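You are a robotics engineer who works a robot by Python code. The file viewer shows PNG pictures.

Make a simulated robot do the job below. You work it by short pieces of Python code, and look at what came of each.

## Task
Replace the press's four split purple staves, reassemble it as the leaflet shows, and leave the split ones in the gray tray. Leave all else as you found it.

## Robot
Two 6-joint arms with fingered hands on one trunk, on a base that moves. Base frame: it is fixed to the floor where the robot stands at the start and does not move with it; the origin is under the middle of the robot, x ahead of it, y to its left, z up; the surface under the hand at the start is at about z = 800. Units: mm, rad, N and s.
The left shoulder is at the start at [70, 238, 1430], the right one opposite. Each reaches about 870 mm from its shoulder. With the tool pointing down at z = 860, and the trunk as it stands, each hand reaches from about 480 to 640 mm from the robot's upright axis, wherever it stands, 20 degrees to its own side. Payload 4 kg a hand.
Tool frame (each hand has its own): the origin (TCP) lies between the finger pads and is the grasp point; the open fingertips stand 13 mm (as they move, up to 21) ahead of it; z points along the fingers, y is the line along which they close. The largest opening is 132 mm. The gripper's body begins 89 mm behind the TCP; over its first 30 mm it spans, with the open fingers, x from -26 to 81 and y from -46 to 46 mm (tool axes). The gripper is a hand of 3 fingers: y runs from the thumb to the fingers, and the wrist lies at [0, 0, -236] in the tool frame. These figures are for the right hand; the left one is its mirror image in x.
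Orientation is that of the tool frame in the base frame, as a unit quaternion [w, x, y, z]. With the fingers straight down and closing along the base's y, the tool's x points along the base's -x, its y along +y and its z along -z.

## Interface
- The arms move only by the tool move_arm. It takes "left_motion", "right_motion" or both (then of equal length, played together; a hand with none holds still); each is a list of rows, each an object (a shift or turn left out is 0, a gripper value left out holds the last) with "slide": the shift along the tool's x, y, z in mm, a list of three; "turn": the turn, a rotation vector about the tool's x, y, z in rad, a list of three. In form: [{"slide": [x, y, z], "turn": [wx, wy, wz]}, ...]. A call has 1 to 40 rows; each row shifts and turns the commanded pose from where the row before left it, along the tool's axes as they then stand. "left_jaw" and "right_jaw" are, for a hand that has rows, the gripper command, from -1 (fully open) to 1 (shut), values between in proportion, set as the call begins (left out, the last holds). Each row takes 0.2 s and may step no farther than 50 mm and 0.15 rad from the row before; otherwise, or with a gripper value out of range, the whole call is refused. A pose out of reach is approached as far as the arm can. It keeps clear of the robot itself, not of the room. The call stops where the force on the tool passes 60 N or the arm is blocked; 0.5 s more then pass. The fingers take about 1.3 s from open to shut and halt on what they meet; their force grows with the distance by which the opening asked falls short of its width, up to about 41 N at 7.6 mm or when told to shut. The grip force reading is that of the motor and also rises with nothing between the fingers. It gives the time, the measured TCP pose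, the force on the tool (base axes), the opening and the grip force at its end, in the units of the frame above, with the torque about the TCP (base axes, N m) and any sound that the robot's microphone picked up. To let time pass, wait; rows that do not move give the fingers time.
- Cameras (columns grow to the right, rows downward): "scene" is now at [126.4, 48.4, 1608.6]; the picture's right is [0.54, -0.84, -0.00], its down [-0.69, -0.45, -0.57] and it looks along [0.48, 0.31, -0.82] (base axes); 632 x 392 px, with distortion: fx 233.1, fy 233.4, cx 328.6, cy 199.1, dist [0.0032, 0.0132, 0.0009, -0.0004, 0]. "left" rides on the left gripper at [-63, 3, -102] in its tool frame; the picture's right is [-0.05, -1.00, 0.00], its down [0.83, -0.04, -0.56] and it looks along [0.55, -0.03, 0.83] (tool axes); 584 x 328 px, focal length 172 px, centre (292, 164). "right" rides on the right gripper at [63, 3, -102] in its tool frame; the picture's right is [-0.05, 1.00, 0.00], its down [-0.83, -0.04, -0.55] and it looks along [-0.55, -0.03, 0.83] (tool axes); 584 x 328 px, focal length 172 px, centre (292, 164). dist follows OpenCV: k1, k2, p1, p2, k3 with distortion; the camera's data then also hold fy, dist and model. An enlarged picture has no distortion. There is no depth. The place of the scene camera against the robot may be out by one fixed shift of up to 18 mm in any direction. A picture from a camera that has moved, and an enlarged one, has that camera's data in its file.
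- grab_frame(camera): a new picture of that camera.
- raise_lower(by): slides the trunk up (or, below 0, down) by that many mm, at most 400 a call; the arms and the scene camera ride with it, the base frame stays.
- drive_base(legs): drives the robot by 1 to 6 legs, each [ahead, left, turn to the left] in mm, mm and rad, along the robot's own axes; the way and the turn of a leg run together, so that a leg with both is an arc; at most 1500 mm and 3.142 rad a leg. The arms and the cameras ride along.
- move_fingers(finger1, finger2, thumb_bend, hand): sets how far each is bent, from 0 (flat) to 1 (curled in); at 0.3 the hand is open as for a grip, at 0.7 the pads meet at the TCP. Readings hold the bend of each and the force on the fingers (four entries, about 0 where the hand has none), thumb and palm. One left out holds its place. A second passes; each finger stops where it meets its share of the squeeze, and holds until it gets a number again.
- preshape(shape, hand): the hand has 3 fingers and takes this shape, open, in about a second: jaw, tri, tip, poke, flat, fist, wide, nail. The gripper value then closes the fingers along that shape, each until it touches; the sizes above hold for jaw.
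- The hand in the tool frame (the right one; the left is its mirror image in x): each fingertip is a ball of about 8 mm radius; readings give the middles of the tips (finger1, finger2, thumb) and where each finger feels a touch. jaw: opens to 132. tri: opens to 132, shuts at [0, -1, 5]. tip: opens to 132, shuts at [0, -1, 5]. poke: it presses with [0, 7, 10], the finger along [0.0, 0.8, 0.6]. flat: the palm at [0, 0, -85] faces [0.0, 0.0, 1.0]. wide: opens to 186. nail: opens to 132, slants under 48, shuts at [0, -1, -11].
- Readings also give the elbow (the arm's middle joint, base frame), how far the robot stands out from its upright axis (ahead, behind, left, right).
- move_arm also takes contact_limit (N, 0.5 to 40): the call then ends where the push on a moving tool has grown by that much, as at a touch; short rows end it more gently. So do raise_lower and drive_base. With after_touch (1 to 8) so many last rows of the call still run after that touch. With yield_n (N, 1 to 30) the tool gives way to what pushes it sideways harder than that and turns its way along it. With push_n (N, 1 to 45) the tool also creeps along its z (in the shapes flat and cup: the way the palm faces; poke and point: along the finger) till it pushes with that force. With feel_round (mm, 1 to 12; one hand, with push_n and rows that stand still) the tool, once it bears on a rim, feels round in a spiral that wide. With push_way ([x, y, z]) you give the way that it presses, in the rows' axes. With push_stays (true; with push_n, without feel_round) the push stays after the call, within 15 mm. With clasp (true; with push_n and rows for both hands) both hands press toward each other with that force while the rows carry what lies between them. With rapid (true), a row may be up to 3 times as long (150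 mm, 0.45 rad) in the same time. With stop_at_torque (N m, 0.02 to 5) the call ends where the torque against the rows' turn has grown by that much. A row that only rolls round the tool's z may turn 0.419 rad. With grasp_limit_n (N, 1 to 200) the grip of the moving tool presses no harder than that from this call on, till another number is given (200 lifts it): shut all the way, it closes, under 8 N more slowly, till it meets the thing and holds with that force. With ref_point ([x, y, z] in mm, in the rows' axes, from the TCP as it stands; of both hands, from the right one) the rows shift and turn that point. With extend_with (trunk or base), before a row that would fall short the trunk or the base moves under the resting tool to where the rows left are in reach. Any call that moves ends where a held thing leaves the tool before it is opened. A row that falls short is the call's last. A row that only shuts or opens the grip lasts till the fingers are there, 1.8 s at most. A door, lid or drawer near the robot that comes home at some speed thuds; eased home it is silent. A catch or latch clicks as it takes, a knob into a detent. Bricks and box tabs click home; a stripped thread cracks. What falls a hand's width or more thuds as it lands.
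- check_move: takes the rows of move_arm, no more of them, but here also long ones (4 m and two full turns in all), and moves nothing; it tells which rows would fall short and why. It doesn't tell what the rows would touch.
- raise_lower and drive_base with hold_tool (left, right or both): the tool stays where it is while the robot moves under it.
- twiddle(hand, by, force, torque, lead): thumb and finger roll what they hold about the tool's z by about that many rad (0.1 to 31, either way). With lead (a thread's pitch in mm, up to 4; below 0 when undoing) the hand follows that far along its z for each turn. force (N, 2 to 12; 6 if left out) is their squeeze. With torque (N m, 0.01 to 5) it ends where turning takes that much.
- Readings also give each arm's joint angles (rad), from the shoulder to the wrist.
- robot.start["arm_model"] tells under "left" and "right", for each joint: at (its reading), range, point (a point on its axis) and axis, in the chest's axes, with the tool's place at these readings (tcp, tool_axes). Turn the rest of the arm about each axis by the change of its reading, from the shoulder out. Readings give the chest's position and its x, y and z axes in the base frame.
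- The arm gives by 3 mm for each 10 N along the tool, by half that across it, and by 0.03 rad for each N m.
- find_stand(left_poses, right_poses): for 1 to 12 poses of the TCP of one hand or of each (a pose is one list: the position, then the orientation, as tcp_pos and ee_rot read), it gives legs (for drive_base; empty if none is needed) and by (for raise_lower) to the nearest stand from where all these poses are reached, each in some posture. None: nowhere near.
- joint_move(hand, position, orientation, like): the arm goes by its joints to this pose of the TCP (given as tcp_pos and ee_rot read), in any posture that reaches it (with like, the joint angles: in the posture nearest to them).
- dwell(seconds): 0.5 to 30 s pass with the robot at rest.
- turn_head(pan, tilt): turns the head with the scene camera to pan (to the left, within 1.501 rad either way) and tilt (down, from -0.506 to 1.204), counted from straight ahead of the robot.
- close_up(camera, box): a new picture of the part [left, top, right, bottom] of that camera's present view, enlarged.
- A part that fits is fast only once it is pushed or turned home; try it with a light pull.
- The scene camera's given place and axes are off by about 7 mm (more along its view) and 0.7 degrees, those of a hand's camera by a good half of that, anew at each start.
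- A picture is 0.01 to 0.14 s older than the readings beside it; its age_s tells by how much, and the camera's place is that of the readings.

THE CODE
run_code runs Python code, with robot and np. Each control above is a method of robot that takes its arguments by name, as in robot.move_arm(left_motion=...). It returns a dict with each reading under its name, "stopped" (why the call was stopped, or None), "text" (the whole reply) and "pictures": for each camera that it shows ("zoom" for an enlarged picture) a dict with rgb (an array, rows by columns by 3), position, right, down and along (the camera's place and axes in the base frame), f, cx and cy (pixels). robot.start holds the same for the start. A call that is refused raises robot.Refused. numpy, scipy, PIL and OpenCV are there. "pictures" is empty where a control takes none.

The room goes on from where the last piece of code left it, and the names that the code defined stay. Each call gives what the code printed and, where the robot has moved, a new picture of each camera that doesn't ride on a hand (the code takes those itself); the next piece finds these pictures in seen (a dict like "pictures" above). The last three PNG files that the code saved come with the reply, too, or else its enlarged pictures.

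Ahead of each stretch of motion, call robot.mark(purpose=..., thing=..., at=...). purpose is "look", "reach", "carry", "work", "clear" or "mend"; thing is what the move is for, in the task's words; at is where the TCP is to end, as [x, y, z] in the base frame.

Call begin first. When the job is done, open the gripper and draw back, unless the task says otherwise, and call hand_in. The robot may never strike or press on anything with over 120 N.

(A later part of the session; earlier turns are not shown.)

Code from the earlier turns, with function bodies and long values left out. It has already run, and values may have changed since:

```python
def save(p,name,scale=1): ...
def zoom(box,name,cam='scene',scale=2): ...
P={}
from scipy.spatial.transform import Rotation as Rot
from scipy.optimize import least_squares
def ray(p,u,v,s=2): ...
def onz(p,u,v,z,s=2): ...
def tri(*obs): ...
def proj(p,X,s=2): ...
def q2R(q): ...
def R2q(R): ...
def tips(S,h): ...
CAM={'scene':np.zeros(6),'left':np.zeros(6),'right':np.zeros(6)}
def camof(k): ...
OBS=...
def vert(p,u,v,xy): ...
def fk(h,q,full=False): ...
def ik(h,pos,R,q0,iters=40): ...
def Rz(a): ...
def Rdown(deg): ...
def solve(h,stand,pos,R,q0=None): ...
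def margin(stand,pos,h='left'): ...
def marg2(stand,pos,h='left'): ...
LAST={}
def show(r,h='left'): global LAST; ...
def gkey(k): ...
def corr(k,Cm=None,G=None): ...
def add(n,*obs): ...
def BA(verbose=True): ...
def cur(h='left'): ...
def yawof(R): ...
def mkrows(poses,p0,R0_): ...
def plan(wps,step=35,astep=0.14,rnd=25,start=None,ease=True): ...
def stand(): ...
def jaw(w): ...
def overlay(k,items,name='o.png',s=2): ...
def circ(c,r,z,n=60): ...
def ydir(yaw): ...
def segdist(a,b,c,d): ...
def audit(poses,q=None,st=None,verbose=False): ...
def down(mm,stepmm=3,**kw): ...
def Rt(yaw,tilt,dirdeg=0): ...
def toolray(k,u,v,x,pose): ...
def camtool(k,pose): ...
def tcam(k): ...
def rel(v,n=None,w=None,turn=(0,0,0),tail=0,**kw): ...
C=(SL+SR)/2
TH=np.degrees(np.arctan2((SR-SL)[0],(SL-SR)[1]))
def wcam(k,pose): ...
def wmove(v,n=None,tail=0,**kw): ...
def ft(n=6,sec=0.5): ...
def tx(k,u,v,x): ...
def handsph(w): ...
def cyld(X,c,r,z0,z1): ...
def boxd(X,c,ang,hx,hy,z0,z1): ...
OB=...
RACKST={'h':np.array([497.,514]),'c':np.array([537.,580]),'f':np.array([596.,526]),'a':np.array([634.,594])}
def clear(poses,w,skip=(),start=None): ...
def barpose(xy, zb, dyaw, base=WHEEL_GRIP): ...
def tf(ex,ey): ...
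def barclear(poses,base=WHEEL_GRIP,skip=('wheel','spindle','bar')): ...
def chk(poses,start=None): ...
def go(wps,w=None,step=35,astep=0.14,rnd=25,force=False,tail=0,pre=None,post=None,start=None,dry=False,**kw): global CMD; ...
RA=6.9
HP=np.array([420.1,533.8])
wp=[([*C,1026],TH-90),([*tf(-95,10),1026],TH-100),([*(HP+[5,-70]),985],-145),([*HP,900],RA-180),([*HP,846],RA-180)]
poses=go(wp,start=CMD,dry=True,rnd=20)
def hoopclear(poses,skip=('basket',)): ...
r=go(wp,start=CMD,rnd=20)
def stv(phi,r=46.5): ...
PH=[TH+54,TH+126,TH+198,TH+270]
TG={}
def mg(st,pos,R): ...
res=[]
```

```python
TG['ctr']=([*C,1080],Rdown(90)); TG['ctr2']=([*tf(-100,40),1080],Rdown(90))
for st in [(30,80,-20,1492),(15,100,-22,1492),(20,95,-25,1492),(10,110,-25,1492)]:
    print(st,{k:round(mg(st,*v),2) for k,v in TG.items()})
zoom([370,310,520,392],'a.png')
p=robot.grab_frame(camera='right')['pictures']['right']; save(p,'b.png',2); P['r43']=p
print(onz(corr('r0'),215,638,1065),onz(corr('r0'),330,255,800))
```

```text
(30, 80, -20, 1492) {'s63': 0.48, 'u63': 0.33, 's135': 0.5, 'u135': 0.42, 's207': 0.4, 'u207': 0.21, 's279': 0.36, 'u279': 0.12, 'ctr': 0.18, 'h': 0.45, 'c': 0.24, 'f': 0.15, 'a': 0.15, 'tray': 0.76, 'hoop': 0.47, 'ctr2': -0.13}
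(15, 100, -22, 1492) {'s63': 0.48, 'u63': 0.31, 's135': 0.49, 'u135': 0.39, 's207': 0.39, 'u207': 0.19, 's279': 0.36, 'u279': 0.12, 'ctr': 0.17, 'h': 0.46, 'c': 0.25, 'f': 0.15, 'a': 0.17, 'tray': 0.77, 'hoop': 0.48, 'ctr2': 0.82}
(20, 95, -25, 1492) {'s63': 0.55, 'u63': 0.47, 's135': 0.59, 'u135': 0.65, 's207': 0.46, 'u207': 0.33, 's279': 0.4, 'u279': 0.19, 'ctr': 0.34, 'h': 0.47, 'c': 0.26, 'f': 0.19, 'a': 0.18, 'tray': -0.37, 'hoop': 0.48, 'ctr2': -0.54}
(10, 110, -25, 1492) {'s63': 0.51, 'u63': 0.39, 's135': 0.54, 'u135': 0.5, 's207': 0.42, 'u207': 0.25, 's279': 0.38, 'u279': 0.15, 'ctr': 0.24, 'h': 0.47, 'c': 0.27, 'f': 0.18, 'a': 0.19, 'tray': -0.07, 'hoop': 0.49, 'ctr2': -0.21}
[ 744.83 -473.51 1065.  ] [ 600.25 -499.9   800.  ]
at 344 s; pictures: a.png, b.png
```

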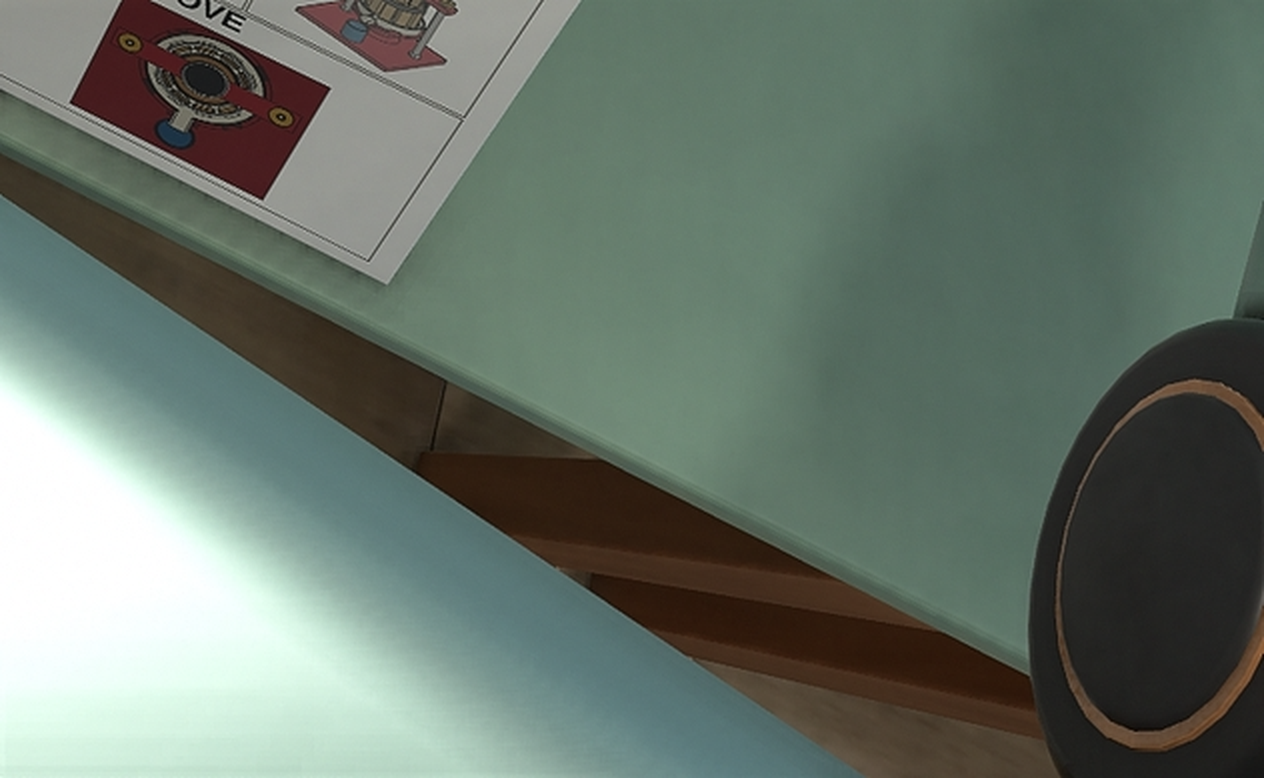

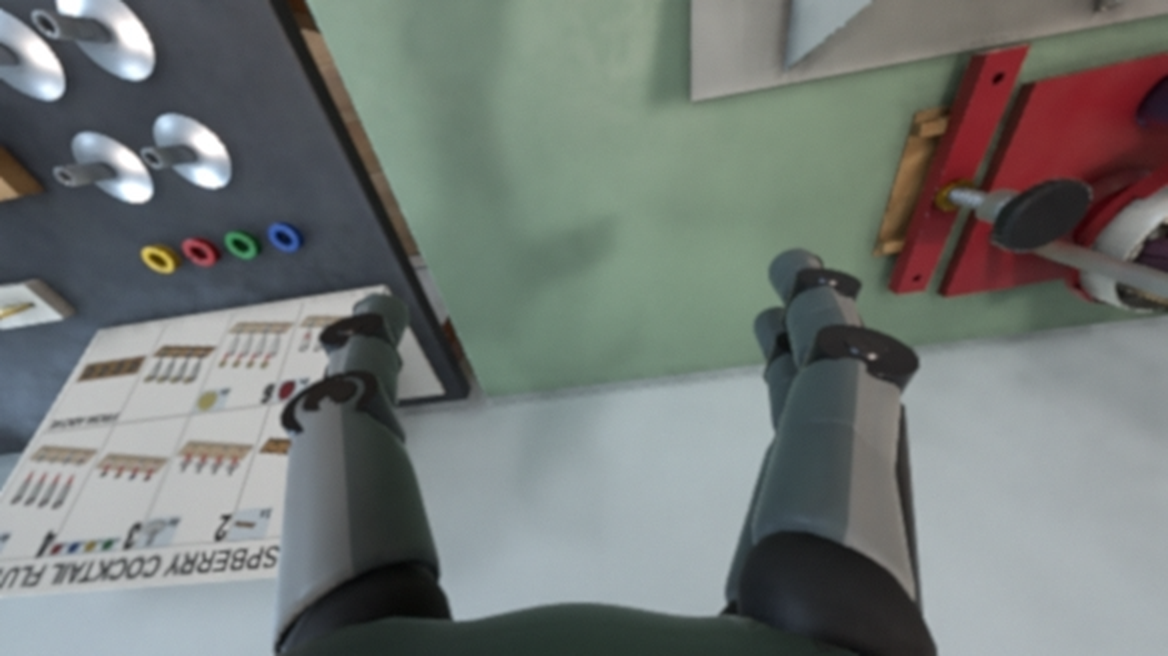

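```python
def leg(tx_,ty_,thd):
    x,y,h=LAST['robot x, y, heading']; th=np.radians(thd)-h
    D=Rz(-h)[:2,:2]@np.array([tx_-x,ty_-y])
    a,b=(np.sin(th)/th,(1-np.cos(th))/th) if abs(th)>1e-6 else (1,0)
    v=np.linalg.solve([[a,-b],[b,a]],D); return [float(v[0]),float(v[1]),float(th)]
r=go([([*C,1026],TH-90)],start=CMD,step=20)
L=leg(20,100,-19); print(L)
r=robot.drive_base(legs=[L],hold_tool='left'); show(r); print(r['robot x, y, heading'],stand())
P['l44']=zoom([120,20,464,260],'a.png',cam='left')
poses=go(wp[1:]+[([*HP,832],RA-180)],dry=True,rnd=20); clear(poses,110); hoopclear([cur()]+poses)
```

```text
audit: n 4 err 0.0001 roll min 0.14 elbow min 0.85 pitch min -1.66 q6 0.07..0.08 leaflet 171
t 345.0 stop None | tcp [545.3, 316.6, 1024.9] yaw -80.7 z [0.004, -0.001, -1.0] F [0.4, -0.1, -1.7] T [-0.03, 0.0, -0.01] w 108.6 ff 14.5 q [0.672, 0.154, 0.0, 0.993, 0.124, -1.663, 0.079] chest [-60.3, 1.3, 1492.0]
    ["left joints allow a turn about the tool's z of: [2.967, -2.793]"]
[68.4735806703283, 113.98719704078205, -0.33261255787892263]
t 348.3 stop None | tcp [543.9, 318.3, 1024.9] yaw -80.3 z [0.002, -0.001, -1.0] F [0.3, -0.6, -1.4] T [-0.01, -0.01, -0.03] w 107.8 ff 13.9 q [0.031, 0.522, 0.0, 1.805, 0.539, -1.801, 0.62] chest [24.0, 102.6, 1491.5]
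[21.9, 101.5, -0.328] (24.0, 102.6, -19.025606037568686, 1491.5)
audit: n 17 err 0.0001 roll min 0.52 elbow min 1.28 pitch min -1.80 q6 -1.36..0.62 leaflet 121
clear: {'stem': (12.1, 2), 'basket': (24.0, 7), 'postL': (27.2, 8)}
hoop clear {'postL': (28.5, 0), 'stem': (14.0, 1), 'rack_h': (8.1, 14)}
at 348 s; pictures: scene, a.png
```

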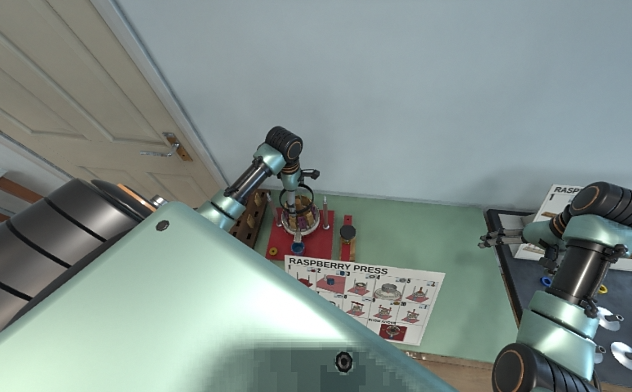

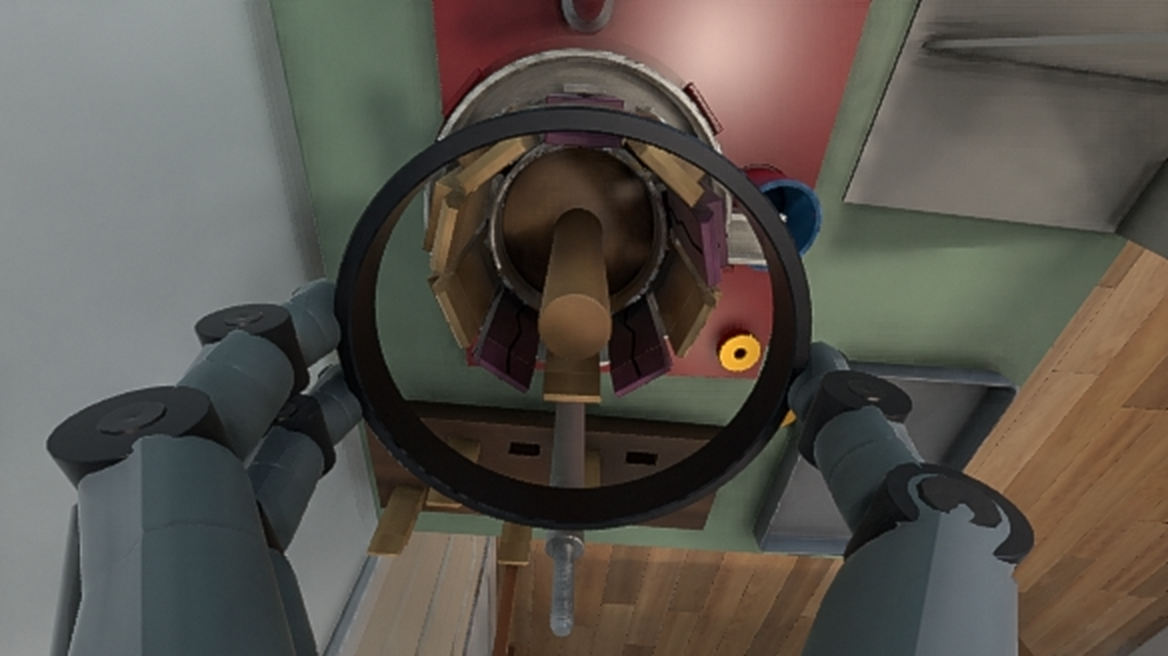

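```python
r=go(wp[1:],rnd=20)
P['l45']=zoom([120,20,464,260],'a.png',cam='left')
P['s45']=zoom([262,180,337,255],'b.png')
rk=[[363.9,582.8,823],[377.1,472.8,823]]
overlay('l45',[rk,circ(HP,57,823),[[396.8,532,823]]],'c.png')
```

```text
audit: n 16 err 0.0001 roll min 0.52 elbow min 1.34 pitch min -1.80 q6 -1.32..0.62 leaflet 121
t 352.8 stop None | tcp [418.8, 534.5, 848.3] yaw -173.1 z [-0.004, -0.002, -1.0] F [-0.2, 0.2, -0.9] T [-0.03, 0.02, 0.0] w 108.3 ff 13.7 q [-0.471, 0.81, 0.0, 1.36, 0.909, -0.963, -1.309] chest [23.0, 103.3, 1491.7]
    ["left joints allow a turn about the tool's z of: [1.571, -4.189]"]
at 353 s; pictures: scene, a.png, b.png, c.png
```

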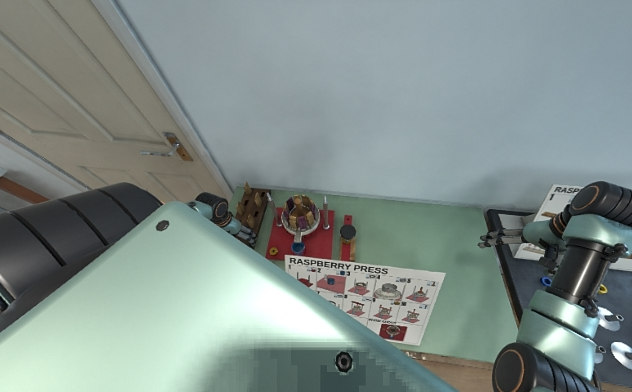

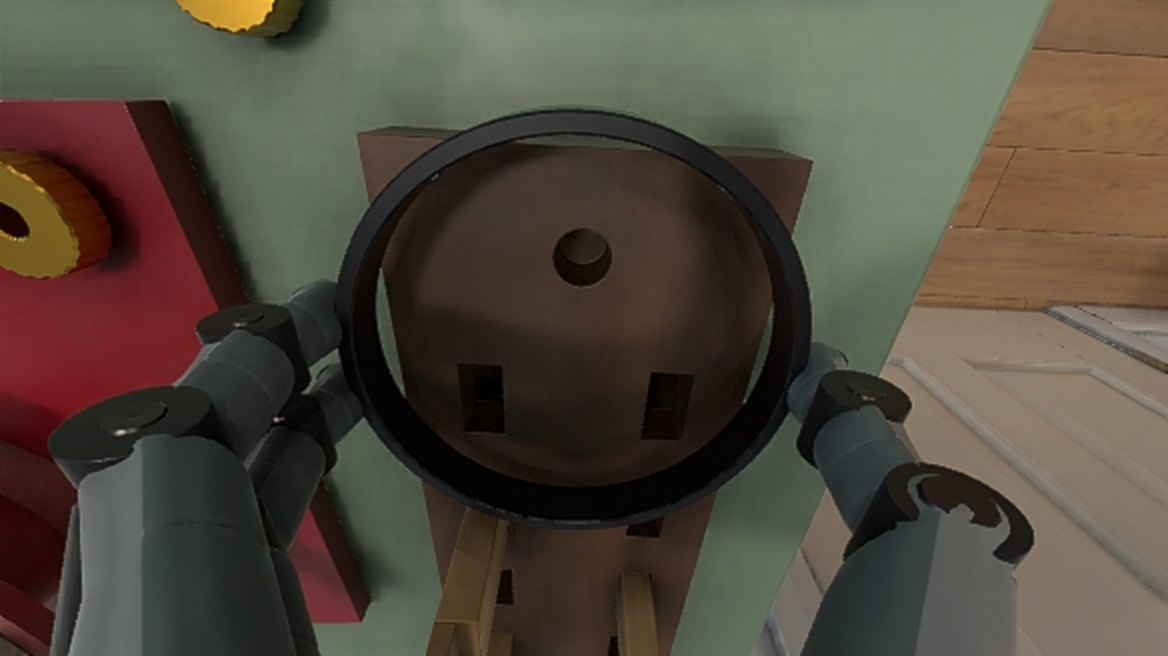

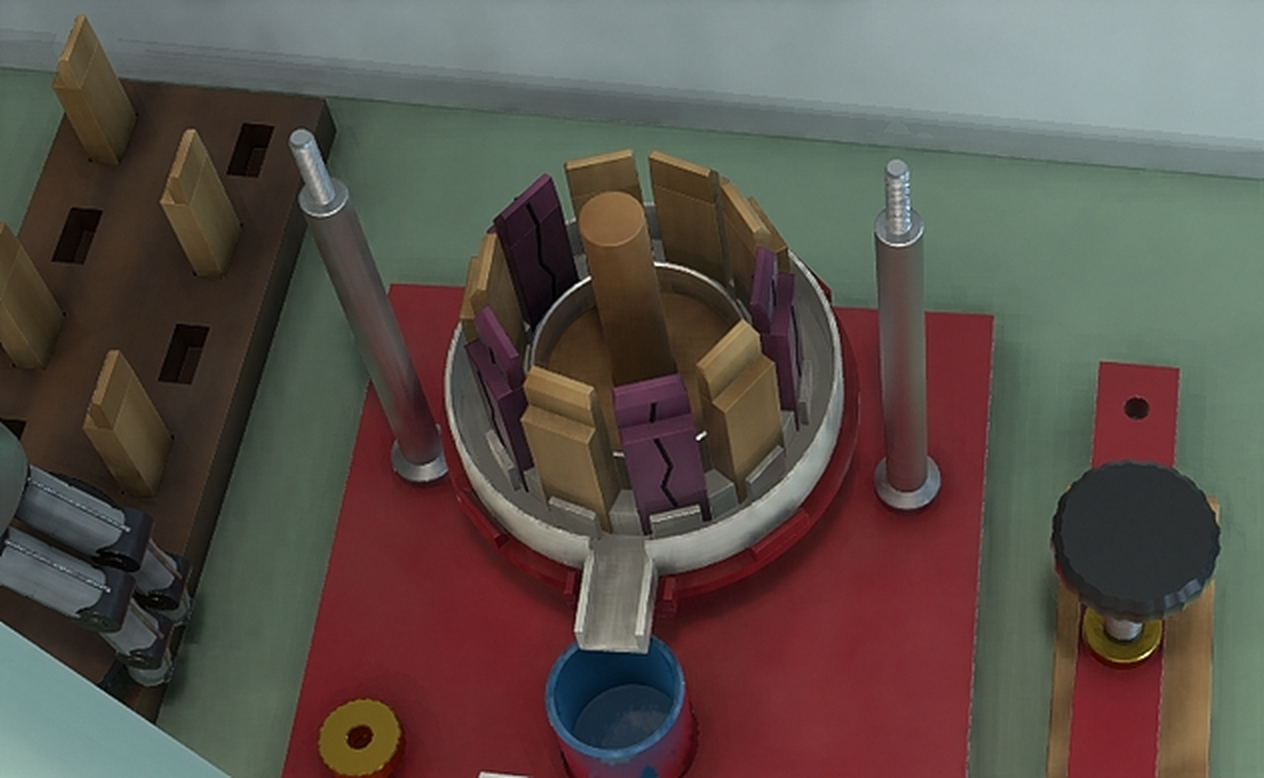

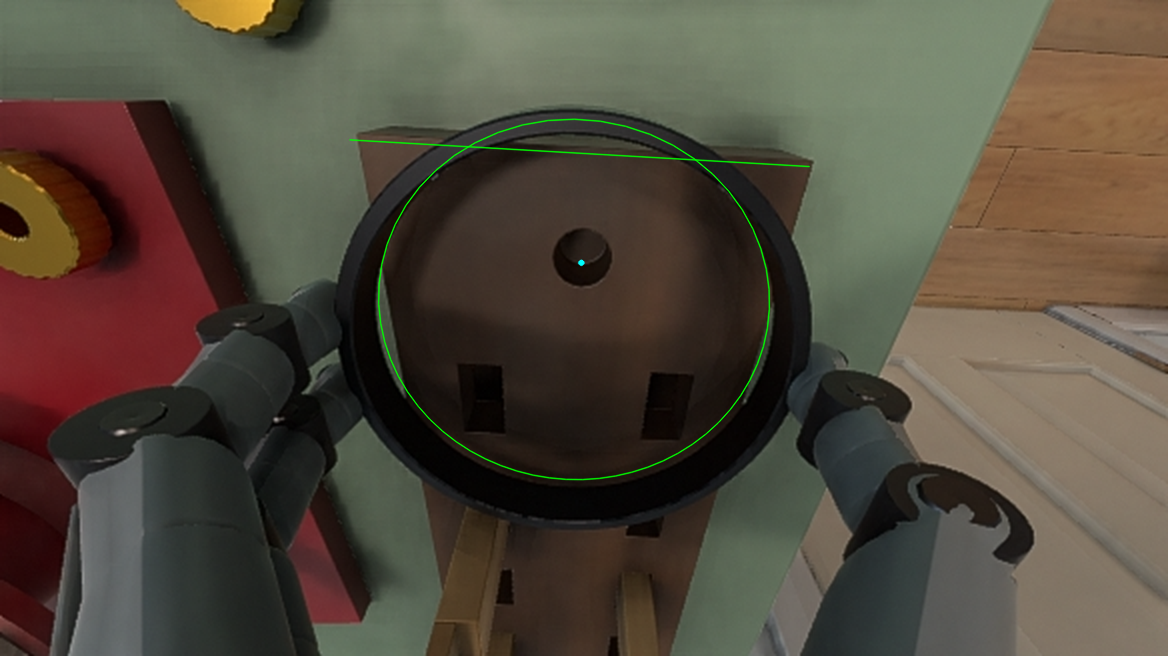

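```python
r=wmove([0,1,-20],9,contact_limit=2.5)
P['l46']=zoom([120,20,464,260],'a.png',cam='left')
print(r['left_touch'],r['left_fingertips'])
```

```text
t 354.6 stop stopped in row 6 (left hand): the force on the tool changed by as much as was asked; the commanded pose now lies on the row's line, as far along as the tool got | tcp [422.6, 534.1, 837.5] yaw -173.1 z [-0.004, -0.004, -1.0] F [0.0, -1.0, -0.2] T [-0.07, -0.03, 0.0] w 108.3 ff 13.4 q [-0.435, 0.775, 0.0, 1.311, 0.894, -0.962, -1.346] chest [23.0, 103.4, 1491.7]
    ["left joints allow a turn about the tool's z of: [1.571, -4.363]", "stopped in row 6 (left hand): the force on the tool changed by as much as was asked; the commanded pose now lies on the row's line, as far along as the tool got"]
[[-11.3, 55.8, 4.8], [10.8, 56.4, 6.4], [-1.3, -58.2, 2.1]] [[-11.5, 60.3, 4.7], [11.4, 61.0, 5.9], [0.0, -63.3, 5.3]]
at 355 s; pictures: scene, a.png
```

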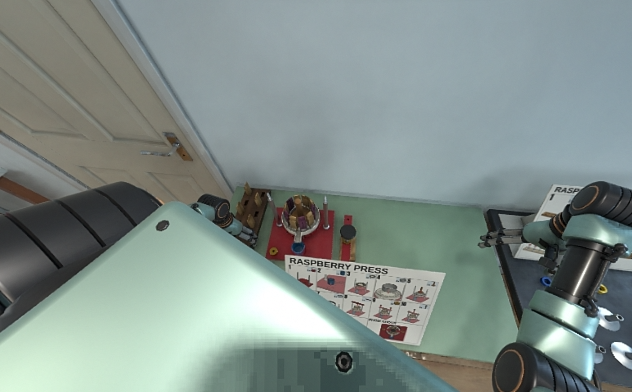

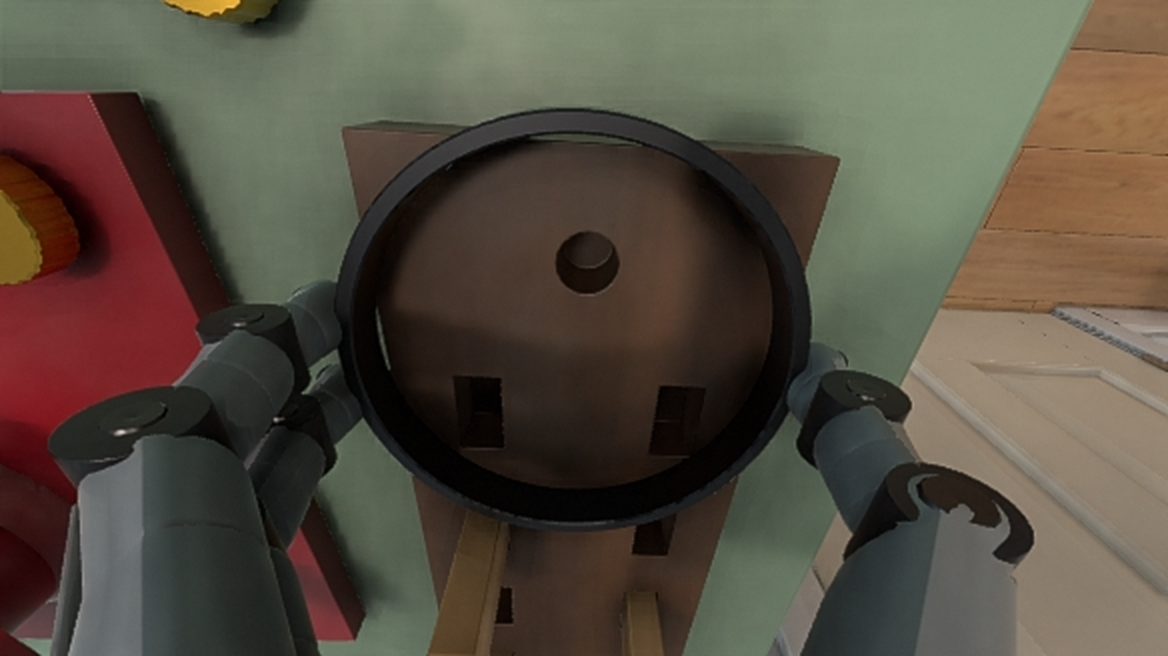

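```python
robot.mark(purpose='clear',thing='hoop',at=[421,534,836])
r=robot.move_arm(left_motion=[{'slide':[0,0,1.0]},{},{},{}],left_jaw=jaw(128)); show(r)
HOOP_PARK=cur()
P['l47']=zoom([120,20,464,260],'a.png',cam='left')
P['l48']=zoom([200,190,380,328],'b.png',cam='left')
P['s48']=zoom([278,190,324,240],'c.png')
```

```text
t 355.8 stop None | tcp [421.4, 534.6, 836.5] yaw -173.1 z [-0.004, -0.002, -1.0] F [-0.4, 0.1, -0.5] T [0.02, 0.02, 0.0] w 129.2 ff 0.1 q [-0.429, 0.77, 0.0, 1.304, 0.888, -0.963, -1.349] chest [22.6, 103.0, 1491.7]
    ["left joints allow a turn about the tool's z of: [1.571, -4.363]"]
at 356 s; pictures: scene, a.png, b.png, c.png
```

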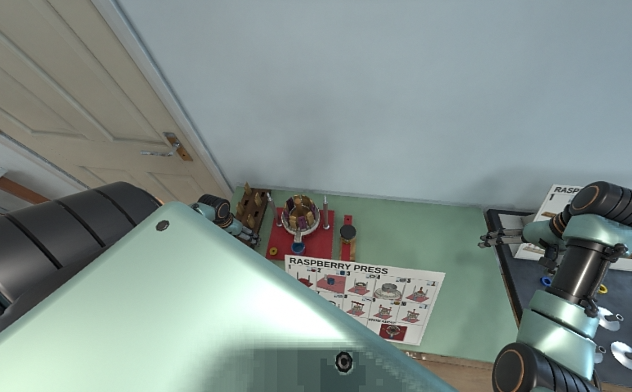

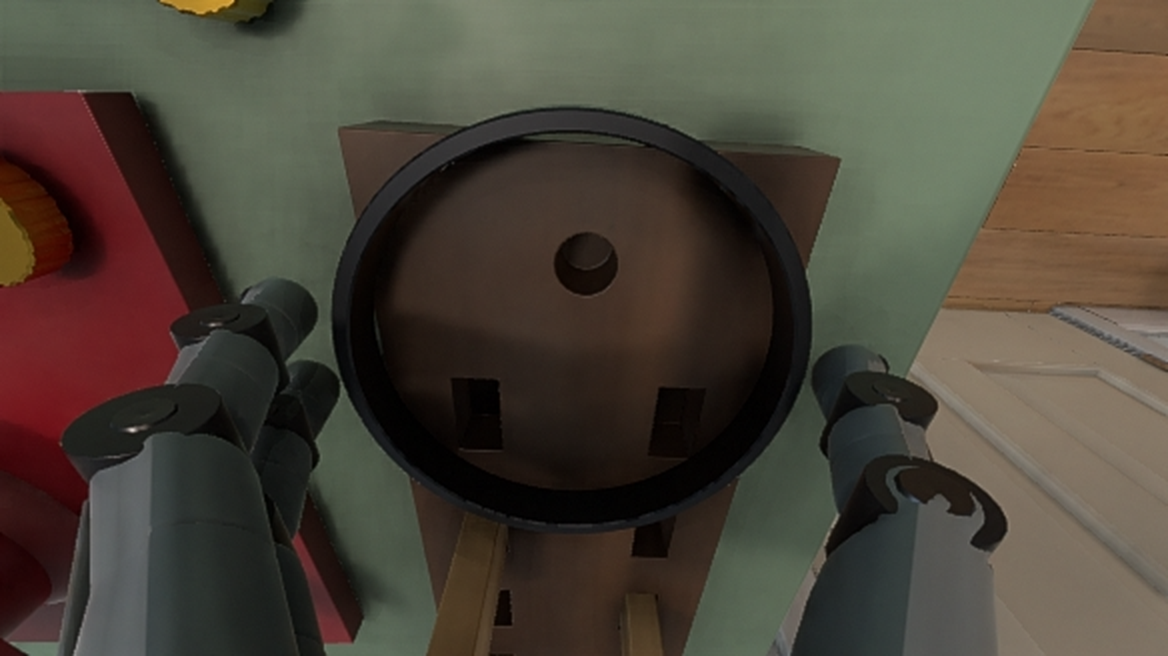

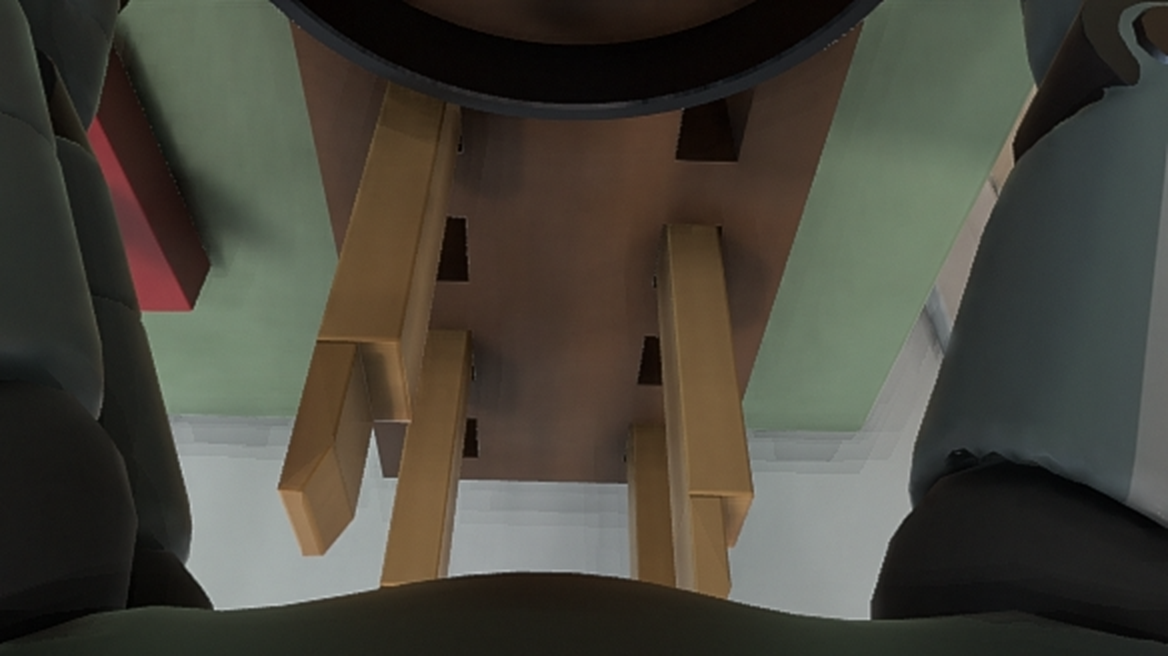

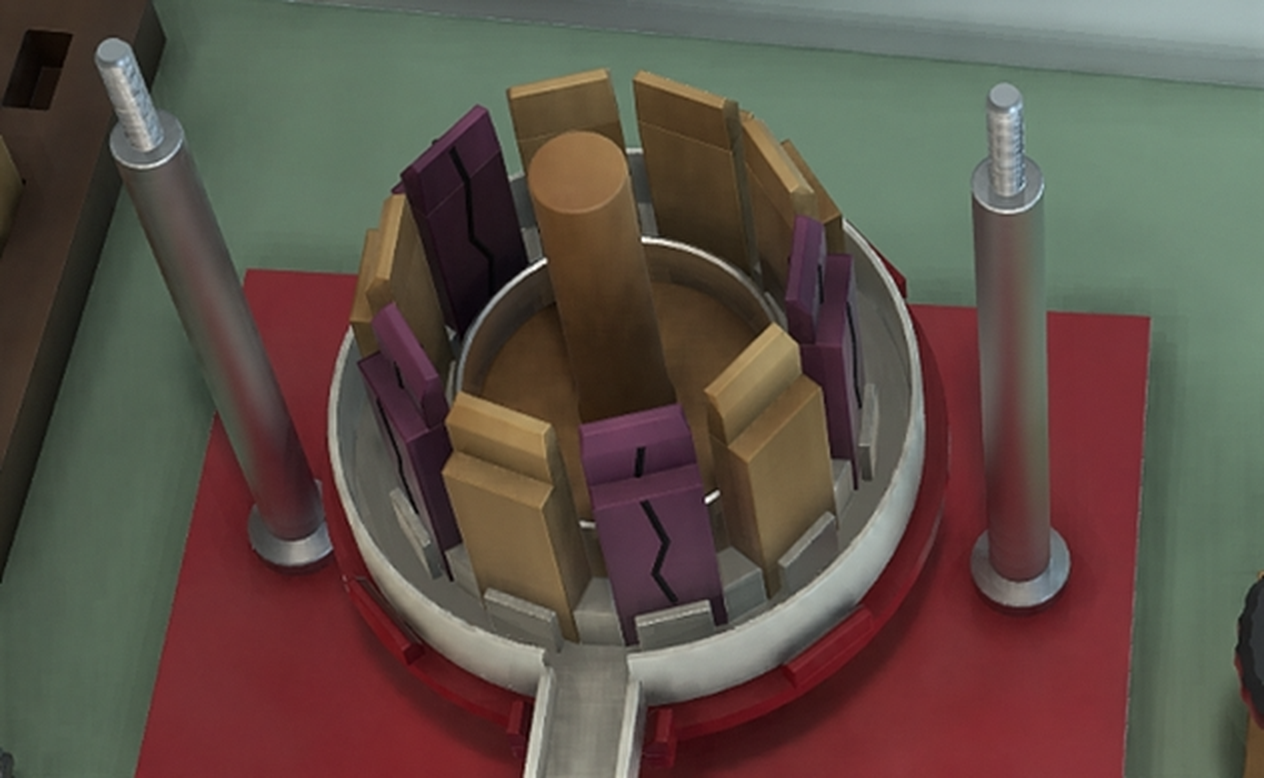

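```python
add('studL',('s48',112,53),('s45',302,139)); add('studR',('s48',1004,97),('s45',897,169),('s39',878,277))
add('plFL',('s48',246,269),('s45',390,284)); add('plFR',('s48',1150,318),('s45',994,315),('s39',935,486))
add('rkH',('l47',586,264),('l45',582,257),('l39',706,557)); add('rkNR',('l47',339,127),('l45',358,133)); add('rkNL',('l47',841,157),('l45',812,160))
add('slot_i',('l47',477,414),('l45',482,398)); add('slot_e',('l47',677,422),('l45',666,406))
add('slot_g',('s45',184,354)); add('slot_b',('s45',77,235)); add('plNL',('l45',126,101),('l47',82,92))
add('stem',('s48',579,172),('s33',573,420),('l39',572,408),('l44',575,327))
XX=BA(False)
for n in ['studL','studR','stem','plNL','plFR','plFL','rkH','rkNL','rkNR','slot_i','slot_e','slot_d','slot_g','slot_b']: print(n,XX[n],[round(float(np.linalg.norm(proj(corr(k),XX[n])[0]-[u,v])),1) for k,u,v in OBS[n]])
print({c:(CAM[c][:3],np.degrees(CAM[c][3:])) for c in CAM})
SO=[(4,'t',-1,459,393),(4,'t',1,549,421),(4,'s',-1,443,472),(4,'s',1,545,513),(5,'t',-1,580,426),(5,'t',1,680,404),(5,'s',-1,592,506),(5,'s',1,703,484),
    (6,'t',-1,705,390),(6,'t',1,775,324),(6,'s',-1,748,465),(6,'s',1,820,392),(7,'s',-1,843,346),(7,'s',1,853,255),(7,'t',-1,785,301),(7,'t',1,798,216),(3,'s',-1,359,360),(3,'s',1,412,443),
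    (0,'t',1,510,99),(0,'t',-1,608,80),(9,'t',1,633,81),(9,'t',-1,723,110)]
Cn=(XX['studL'][:2]+XX['studR'][:2])/2
def sp(x,k,typ,sg):
    cx,cy,a0,Ri,Ro,W,zs,zt=x; a=np.radians(a0+36*k); u=np.array([np.cos(a),np.sin(a)]); t=np.array([-u[1],u[0]])
    return np.array([*(np.array([cx,cy])+u*(Ri if typ=='t' else Ro)+t*sg*W/2),zt if typ=='t' else zs])
c48=corr('s48')
s=least_squares(lambda x:np.r_[np.concatenate([proj(c48,sp(x,k,ty,sg))[0]-[u,v] for k,ty,sg,u,v in SO]),(x[:2]-Cn)*30],[*C,27.5,44,54,23,954,969])
print(Cn,s.x,np.round(s.fun,1))
```

```text
studL [ 527.77  410.76 1039.12] [1.2, 1.8, 1.3, 0.7, 1.0, 1.2, 1.6, 0.1, 1.2, 0.2, 0.7, 0.7]
studR [ 558.97  223.69 1039.7 ] [0.7, 0.4, 1.1, 1.2, 1.1, 0.3, 0.7, 0.8, 0.8]
stem [ 544.19  317.1  1000.05] [0.3, 0.1, 0.9, 0.9]
plNL [380.78 416.16 815.06] [3.6, 0.3, 1.0, 0.6, 1.8, 3.2, 0.3, 1.0]
plFR [643.51 207.49 813.86] [1.4, 0.6, 0.6, 1.2, 1.3, 1.6, 1.0, 0.7, 1.0]
plFL [602.19 453.65 813.76] [0.5, 1.0, 1.2, 0.8, 0.9, 0.9]
rkH [396.82 532.03 823.57] [0.5, 0.4, 0.9, 1.0, 1.1, 0.3, 1.5, 0.6, 0.3, 0.9]
rkNL [363.98 583.29 822.47] [2.0, 0.7, 0.5, 1.5, 0.6, 0.8, 1.3, 0.0, 0.3]
rkNR [377.34 473.68 820.56] [2.2, 1.0, 1.9, 0.5, 1.1, 0.4, 0.4]
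slot_i [447.66 507.75 823.82] [0.9, 0.1, 0.8, 0.3, 0.6, 0.6]
slot_e [440.93 567.9  822.6 ] [0.6, 0.5, 0.8, 0.4, 0.6, 0.7]
slot_d [490.66 573.74 823.05] [0.5, 0.9, 0.5, 0.4]
slot_g [547.85 520.06 822.16] [0.2, 0.9, 1.0, 0.5, 0.0]
slot_b [591.33 586.29 821.08] [0.4, 0.8, 0.5, 0.2]
{'scene': (array([-8.08,  2.55, -3.1 ]), array([-1.35,  0.05,  0.6 ])), 'left': (array([2.67, 0.86, 0.73]), array([-0.04,  0.03, -0.06])), 'right': (array([ 1.22,  0.65, -2.86]), array([-0.13, -0.08, -0.19]))}
[543.37 317.23] [543.41 317.14  27.5   44.82  56.38  23.64 951.52 969.6 ] [-1.8 -1.5  4.4  5.   2.3  0.9 -4.6 -5.4 -3.   1.3  2.6 -0.2  3.5  4.7 -3.1  3.1 -1.7  2.7  0.  -2.6  0.1 -4.2 -1.6 -2.3 -2.8 -0.3 -2.9  2.5 -0.5  1.8 -2.5
 -2.3  0.5  4.7 -5.7 -1.1 -1.   0.2  0.9 -1.8 -1.9 -1.6  0.1  0.3  1.3 -2.5]
at 356 s; pictures: none, as the robot has not moved
```

```python
C=Cn.copy(); SL=XX['studL'][:2].copy(); SR=XX['studR'][:2].copy()
OB['basket']=lambda X:cyld(X,C,57,880,970)
HPc=HOOP_PARK[0][:2].copy(); OB['hoop']=lambda X:cyld(X,HPc,57,823,836)
STEM=np.array([543.9,317.2])
GP=np.array([*(STEM-1.5*ydir(TH-90)),993.])
p0,Rc0=cur()
wp=[(p0+[0,0,70],Rc0),([430,440,1000],-140),([*tf(-70,10),1030],TH-95),([*GP[:2],1026],TH-90)]
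poses=go(wp,dry=True,step=45); clear(poses,[128,44],skip=('hoop',))
robot.mark(purpose='reach',thing='plunger',at=[float(x) for x in GP])
r=go([],pre=[(p0+[0,0,10],Rc0),(p0+[0,0,30],Rc0)])
r=go(wp,w=44,step=45,start=CMD)
P['l49']=zoom([170,30,410,230],'a.png',cam='left')
overlay('l49',[circ(STEM,11,1000.2),circ(C,35,905),circ(C,40,915)],'b.png')
```

```text
audit: n 16 err 0.0001 roll min 0.50 elbow min 1.38 pitch min -1.81 q6 -1.29..0.67 leaflet 143
clear: {'postL': (23.1, 8), 'basket': (25.5, 8), 'stem': (8.9, 11)}
audit: n 2 err 0.0000 roll min 0.79 elbow min 1.33 pitch min -0.98 q6 -1.33..-1.26 leaflet 269
t 357.1 stop None | tcp [419.5, 533.9, 866.6] yaw -173.1 z [-0.004, -0.002, -1.0] F [0.2, 0.3, -0.5] T [0.03, 0.03, 0.01] w 129.3 ff 0.1 q [-0.527, 0.876, 0.0, 1.436, 0.948, -0.963, -1.25] chest [22.6, 103.2, 1491.7]
    ["left joints allow a turn about the tool's z of: [1.745, -4.189]"]
audit: n 15 err 0.0001 roll min 0.50 elbow min 1.50 pitch min -1.81 q6 -1.19..0.67 leaflet 143
t 360.6 stop None | tcp [540.8, 314.8, 1024.6] yaw -80.8 z [-0.002, -0.006, -1.0] F [0.1, -0.2, -1.1] T [-0.03, 0.02, 0.0] w 44.5 ff 0.0 q [0.024, 0.51, 0.0, 1.817, 0.529, -1.808, 0.618] chest [24.7, 100.8, 1491.8]
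    ["left joints allow a turn about the tool's z of: [3.491, -2.269]"]
at 361 s; pictures: scene, a.png, b.png
```

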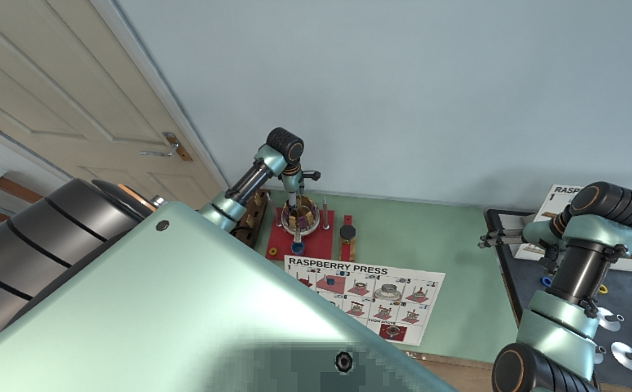

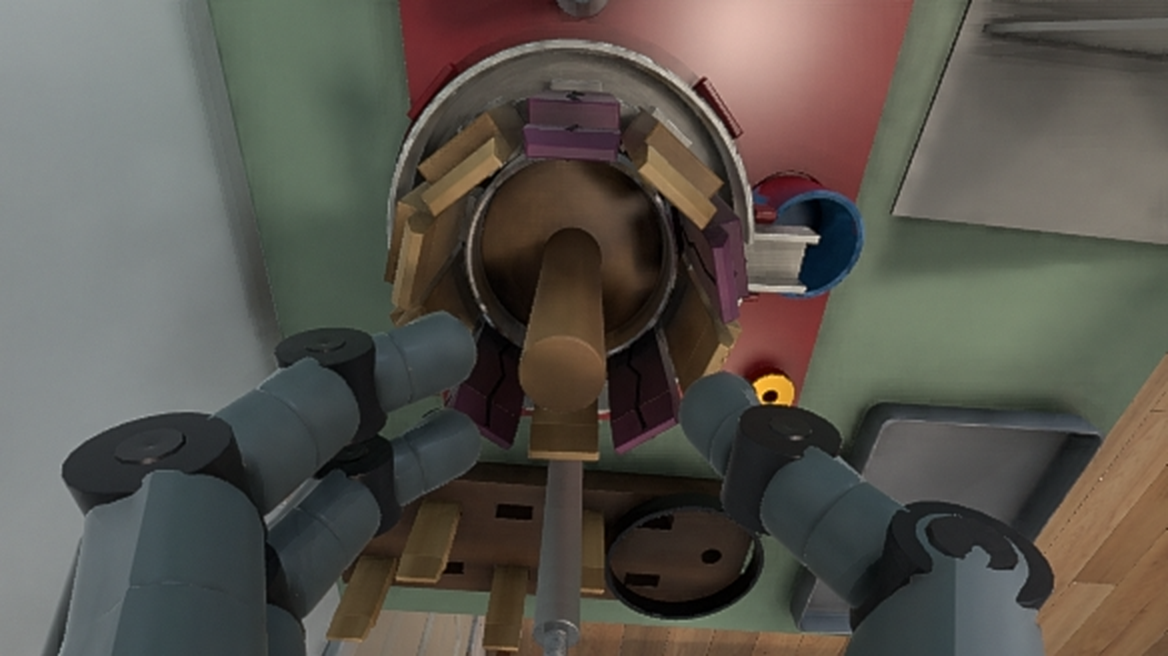

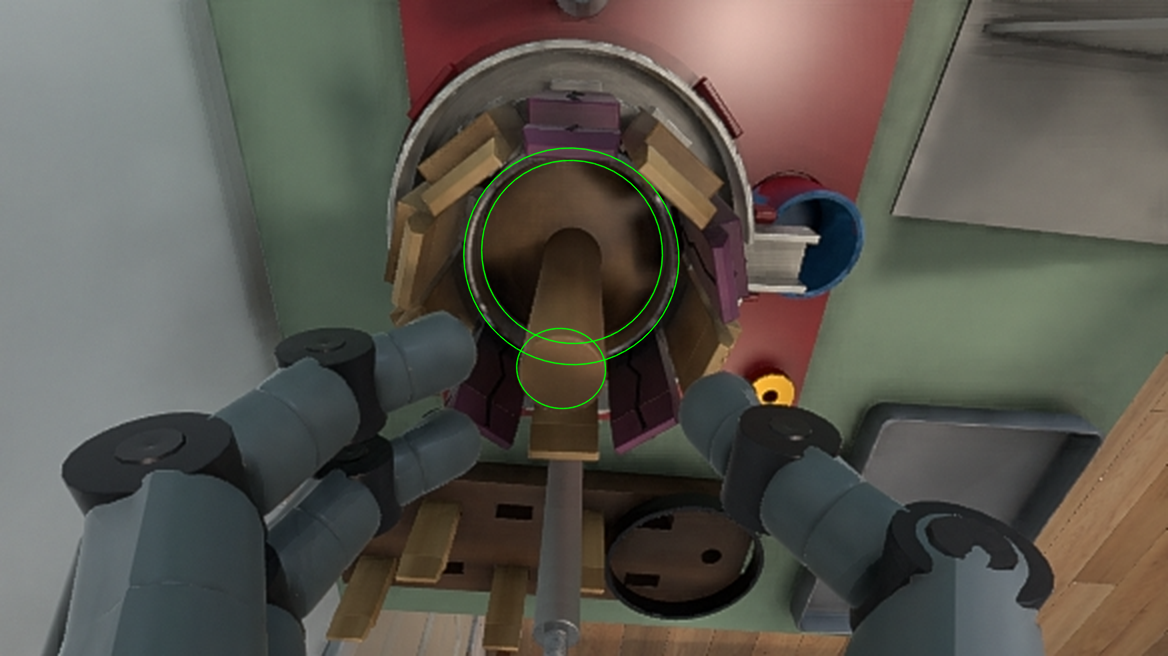

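```python
X=onz(tcam('l49'),563,373,25.0); print(X)
def cmove(v,n=None,turn=(0,0,0),**kw):
    """move in tool axes, keeping track of the commanded pose"""
    global CMD
    r=rel(v,n,turn=turn,**kw)
    CMD=cur() if r['stopped'] else (CMD[0]+CMD[1]@np.array(v,float),CMD[1]@Rot.from_rotvec(turn).as_matrix())
    return r
def resync(): 
    global CMD
    CMD=((CMD[0]+cur()[0])/2,CMD[1])
r=cmove([X[0],X[1]-1.5,32.5],3)
r=robot.move_arm(left_motion=[{}]*3,left_jaw=1,grasp_limit_n=14); show(r); print(r['left_fingertips'],r['left_touch'],r.get('left_mean force'))
PL_GRIP=CMD; PL_GRIPm=cur()
P['l50']=zoom([170,30,410,230],'a.png',cam='left')
robot.mark(purpose='carry',thing='plunger',at=[421,534,920])
r=cmove([0,0,-22],5,contact_limit=4,tail=2); print(r.get('left_mean force'))
P['l51']=zoom([170,30,410,230],'b.png',cam='left')
P['s51']=zoom([270,180,330,240],'c.png')
```

```text
[ 2.32  3.37 25.  ]
t 361.5 stop None | tcp [541.0, 318.5, 992.8] yaw -80.9 z [-0.001, -0.004, -1.0] F [0.0, 0.2, 0.4] T [-0.02, -0.04, 0.02] w 44.5 ff 0.0 q [0.014, 0.475, 0.0, 1.731, 0.483, -1.726, 0.567] chest [23.7, 101.3, 1491.0]
    ["left joints allow a turn about the tool's z of: [3.491, -2.443]"]
t 363.6 stop None | tcp [540.8, 318.1, 992.5] yaw -80.9 z [-0.001, -0.004, -1.0] F [-0.2, -0.1, -0.5] T [-0.02, 0.0, 0.01] w 14.8 ff 9.9 q [0.012, 0.473, 0.0, 1.735, 0.482, -1.724, 0.569] chest [24.1, 101.3, 1491.0]
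    ["left joints allow a turn about the tool's z of: [3.491, -2.443]"]
[[-11.7, 16.9, 4.7], [12.6, 15.9, 5.5], [-0.4, -12.5, 4.2]] [[-7.0, 13.0, 4.8], [6.5, 12.2, 5.4], [-0.9, -5.8, 3.2]] [0.08, -0.08, 0.0]
t 365.2 stop None | tcp [542.7, 317.6, 1013.9] yaw -80.9 z [-0.001, -0.004, -1.0] F [0.3, -0.1, -2.4] T [0.02, 0.02, -0.01] w 14.3 ff 14.2 q [0.021, 0.504, 0.0, 1.787, 0.52, -1.777, 0.6] chest [24.2, 101.4, 1491.0]
    ["left joints allow a turn about the tool's z of: [3.491, -2.269]"]
[-0.08, 0.13, -0.38]
at 365 s; pictures: scene, a.png, b.png, c.png
```

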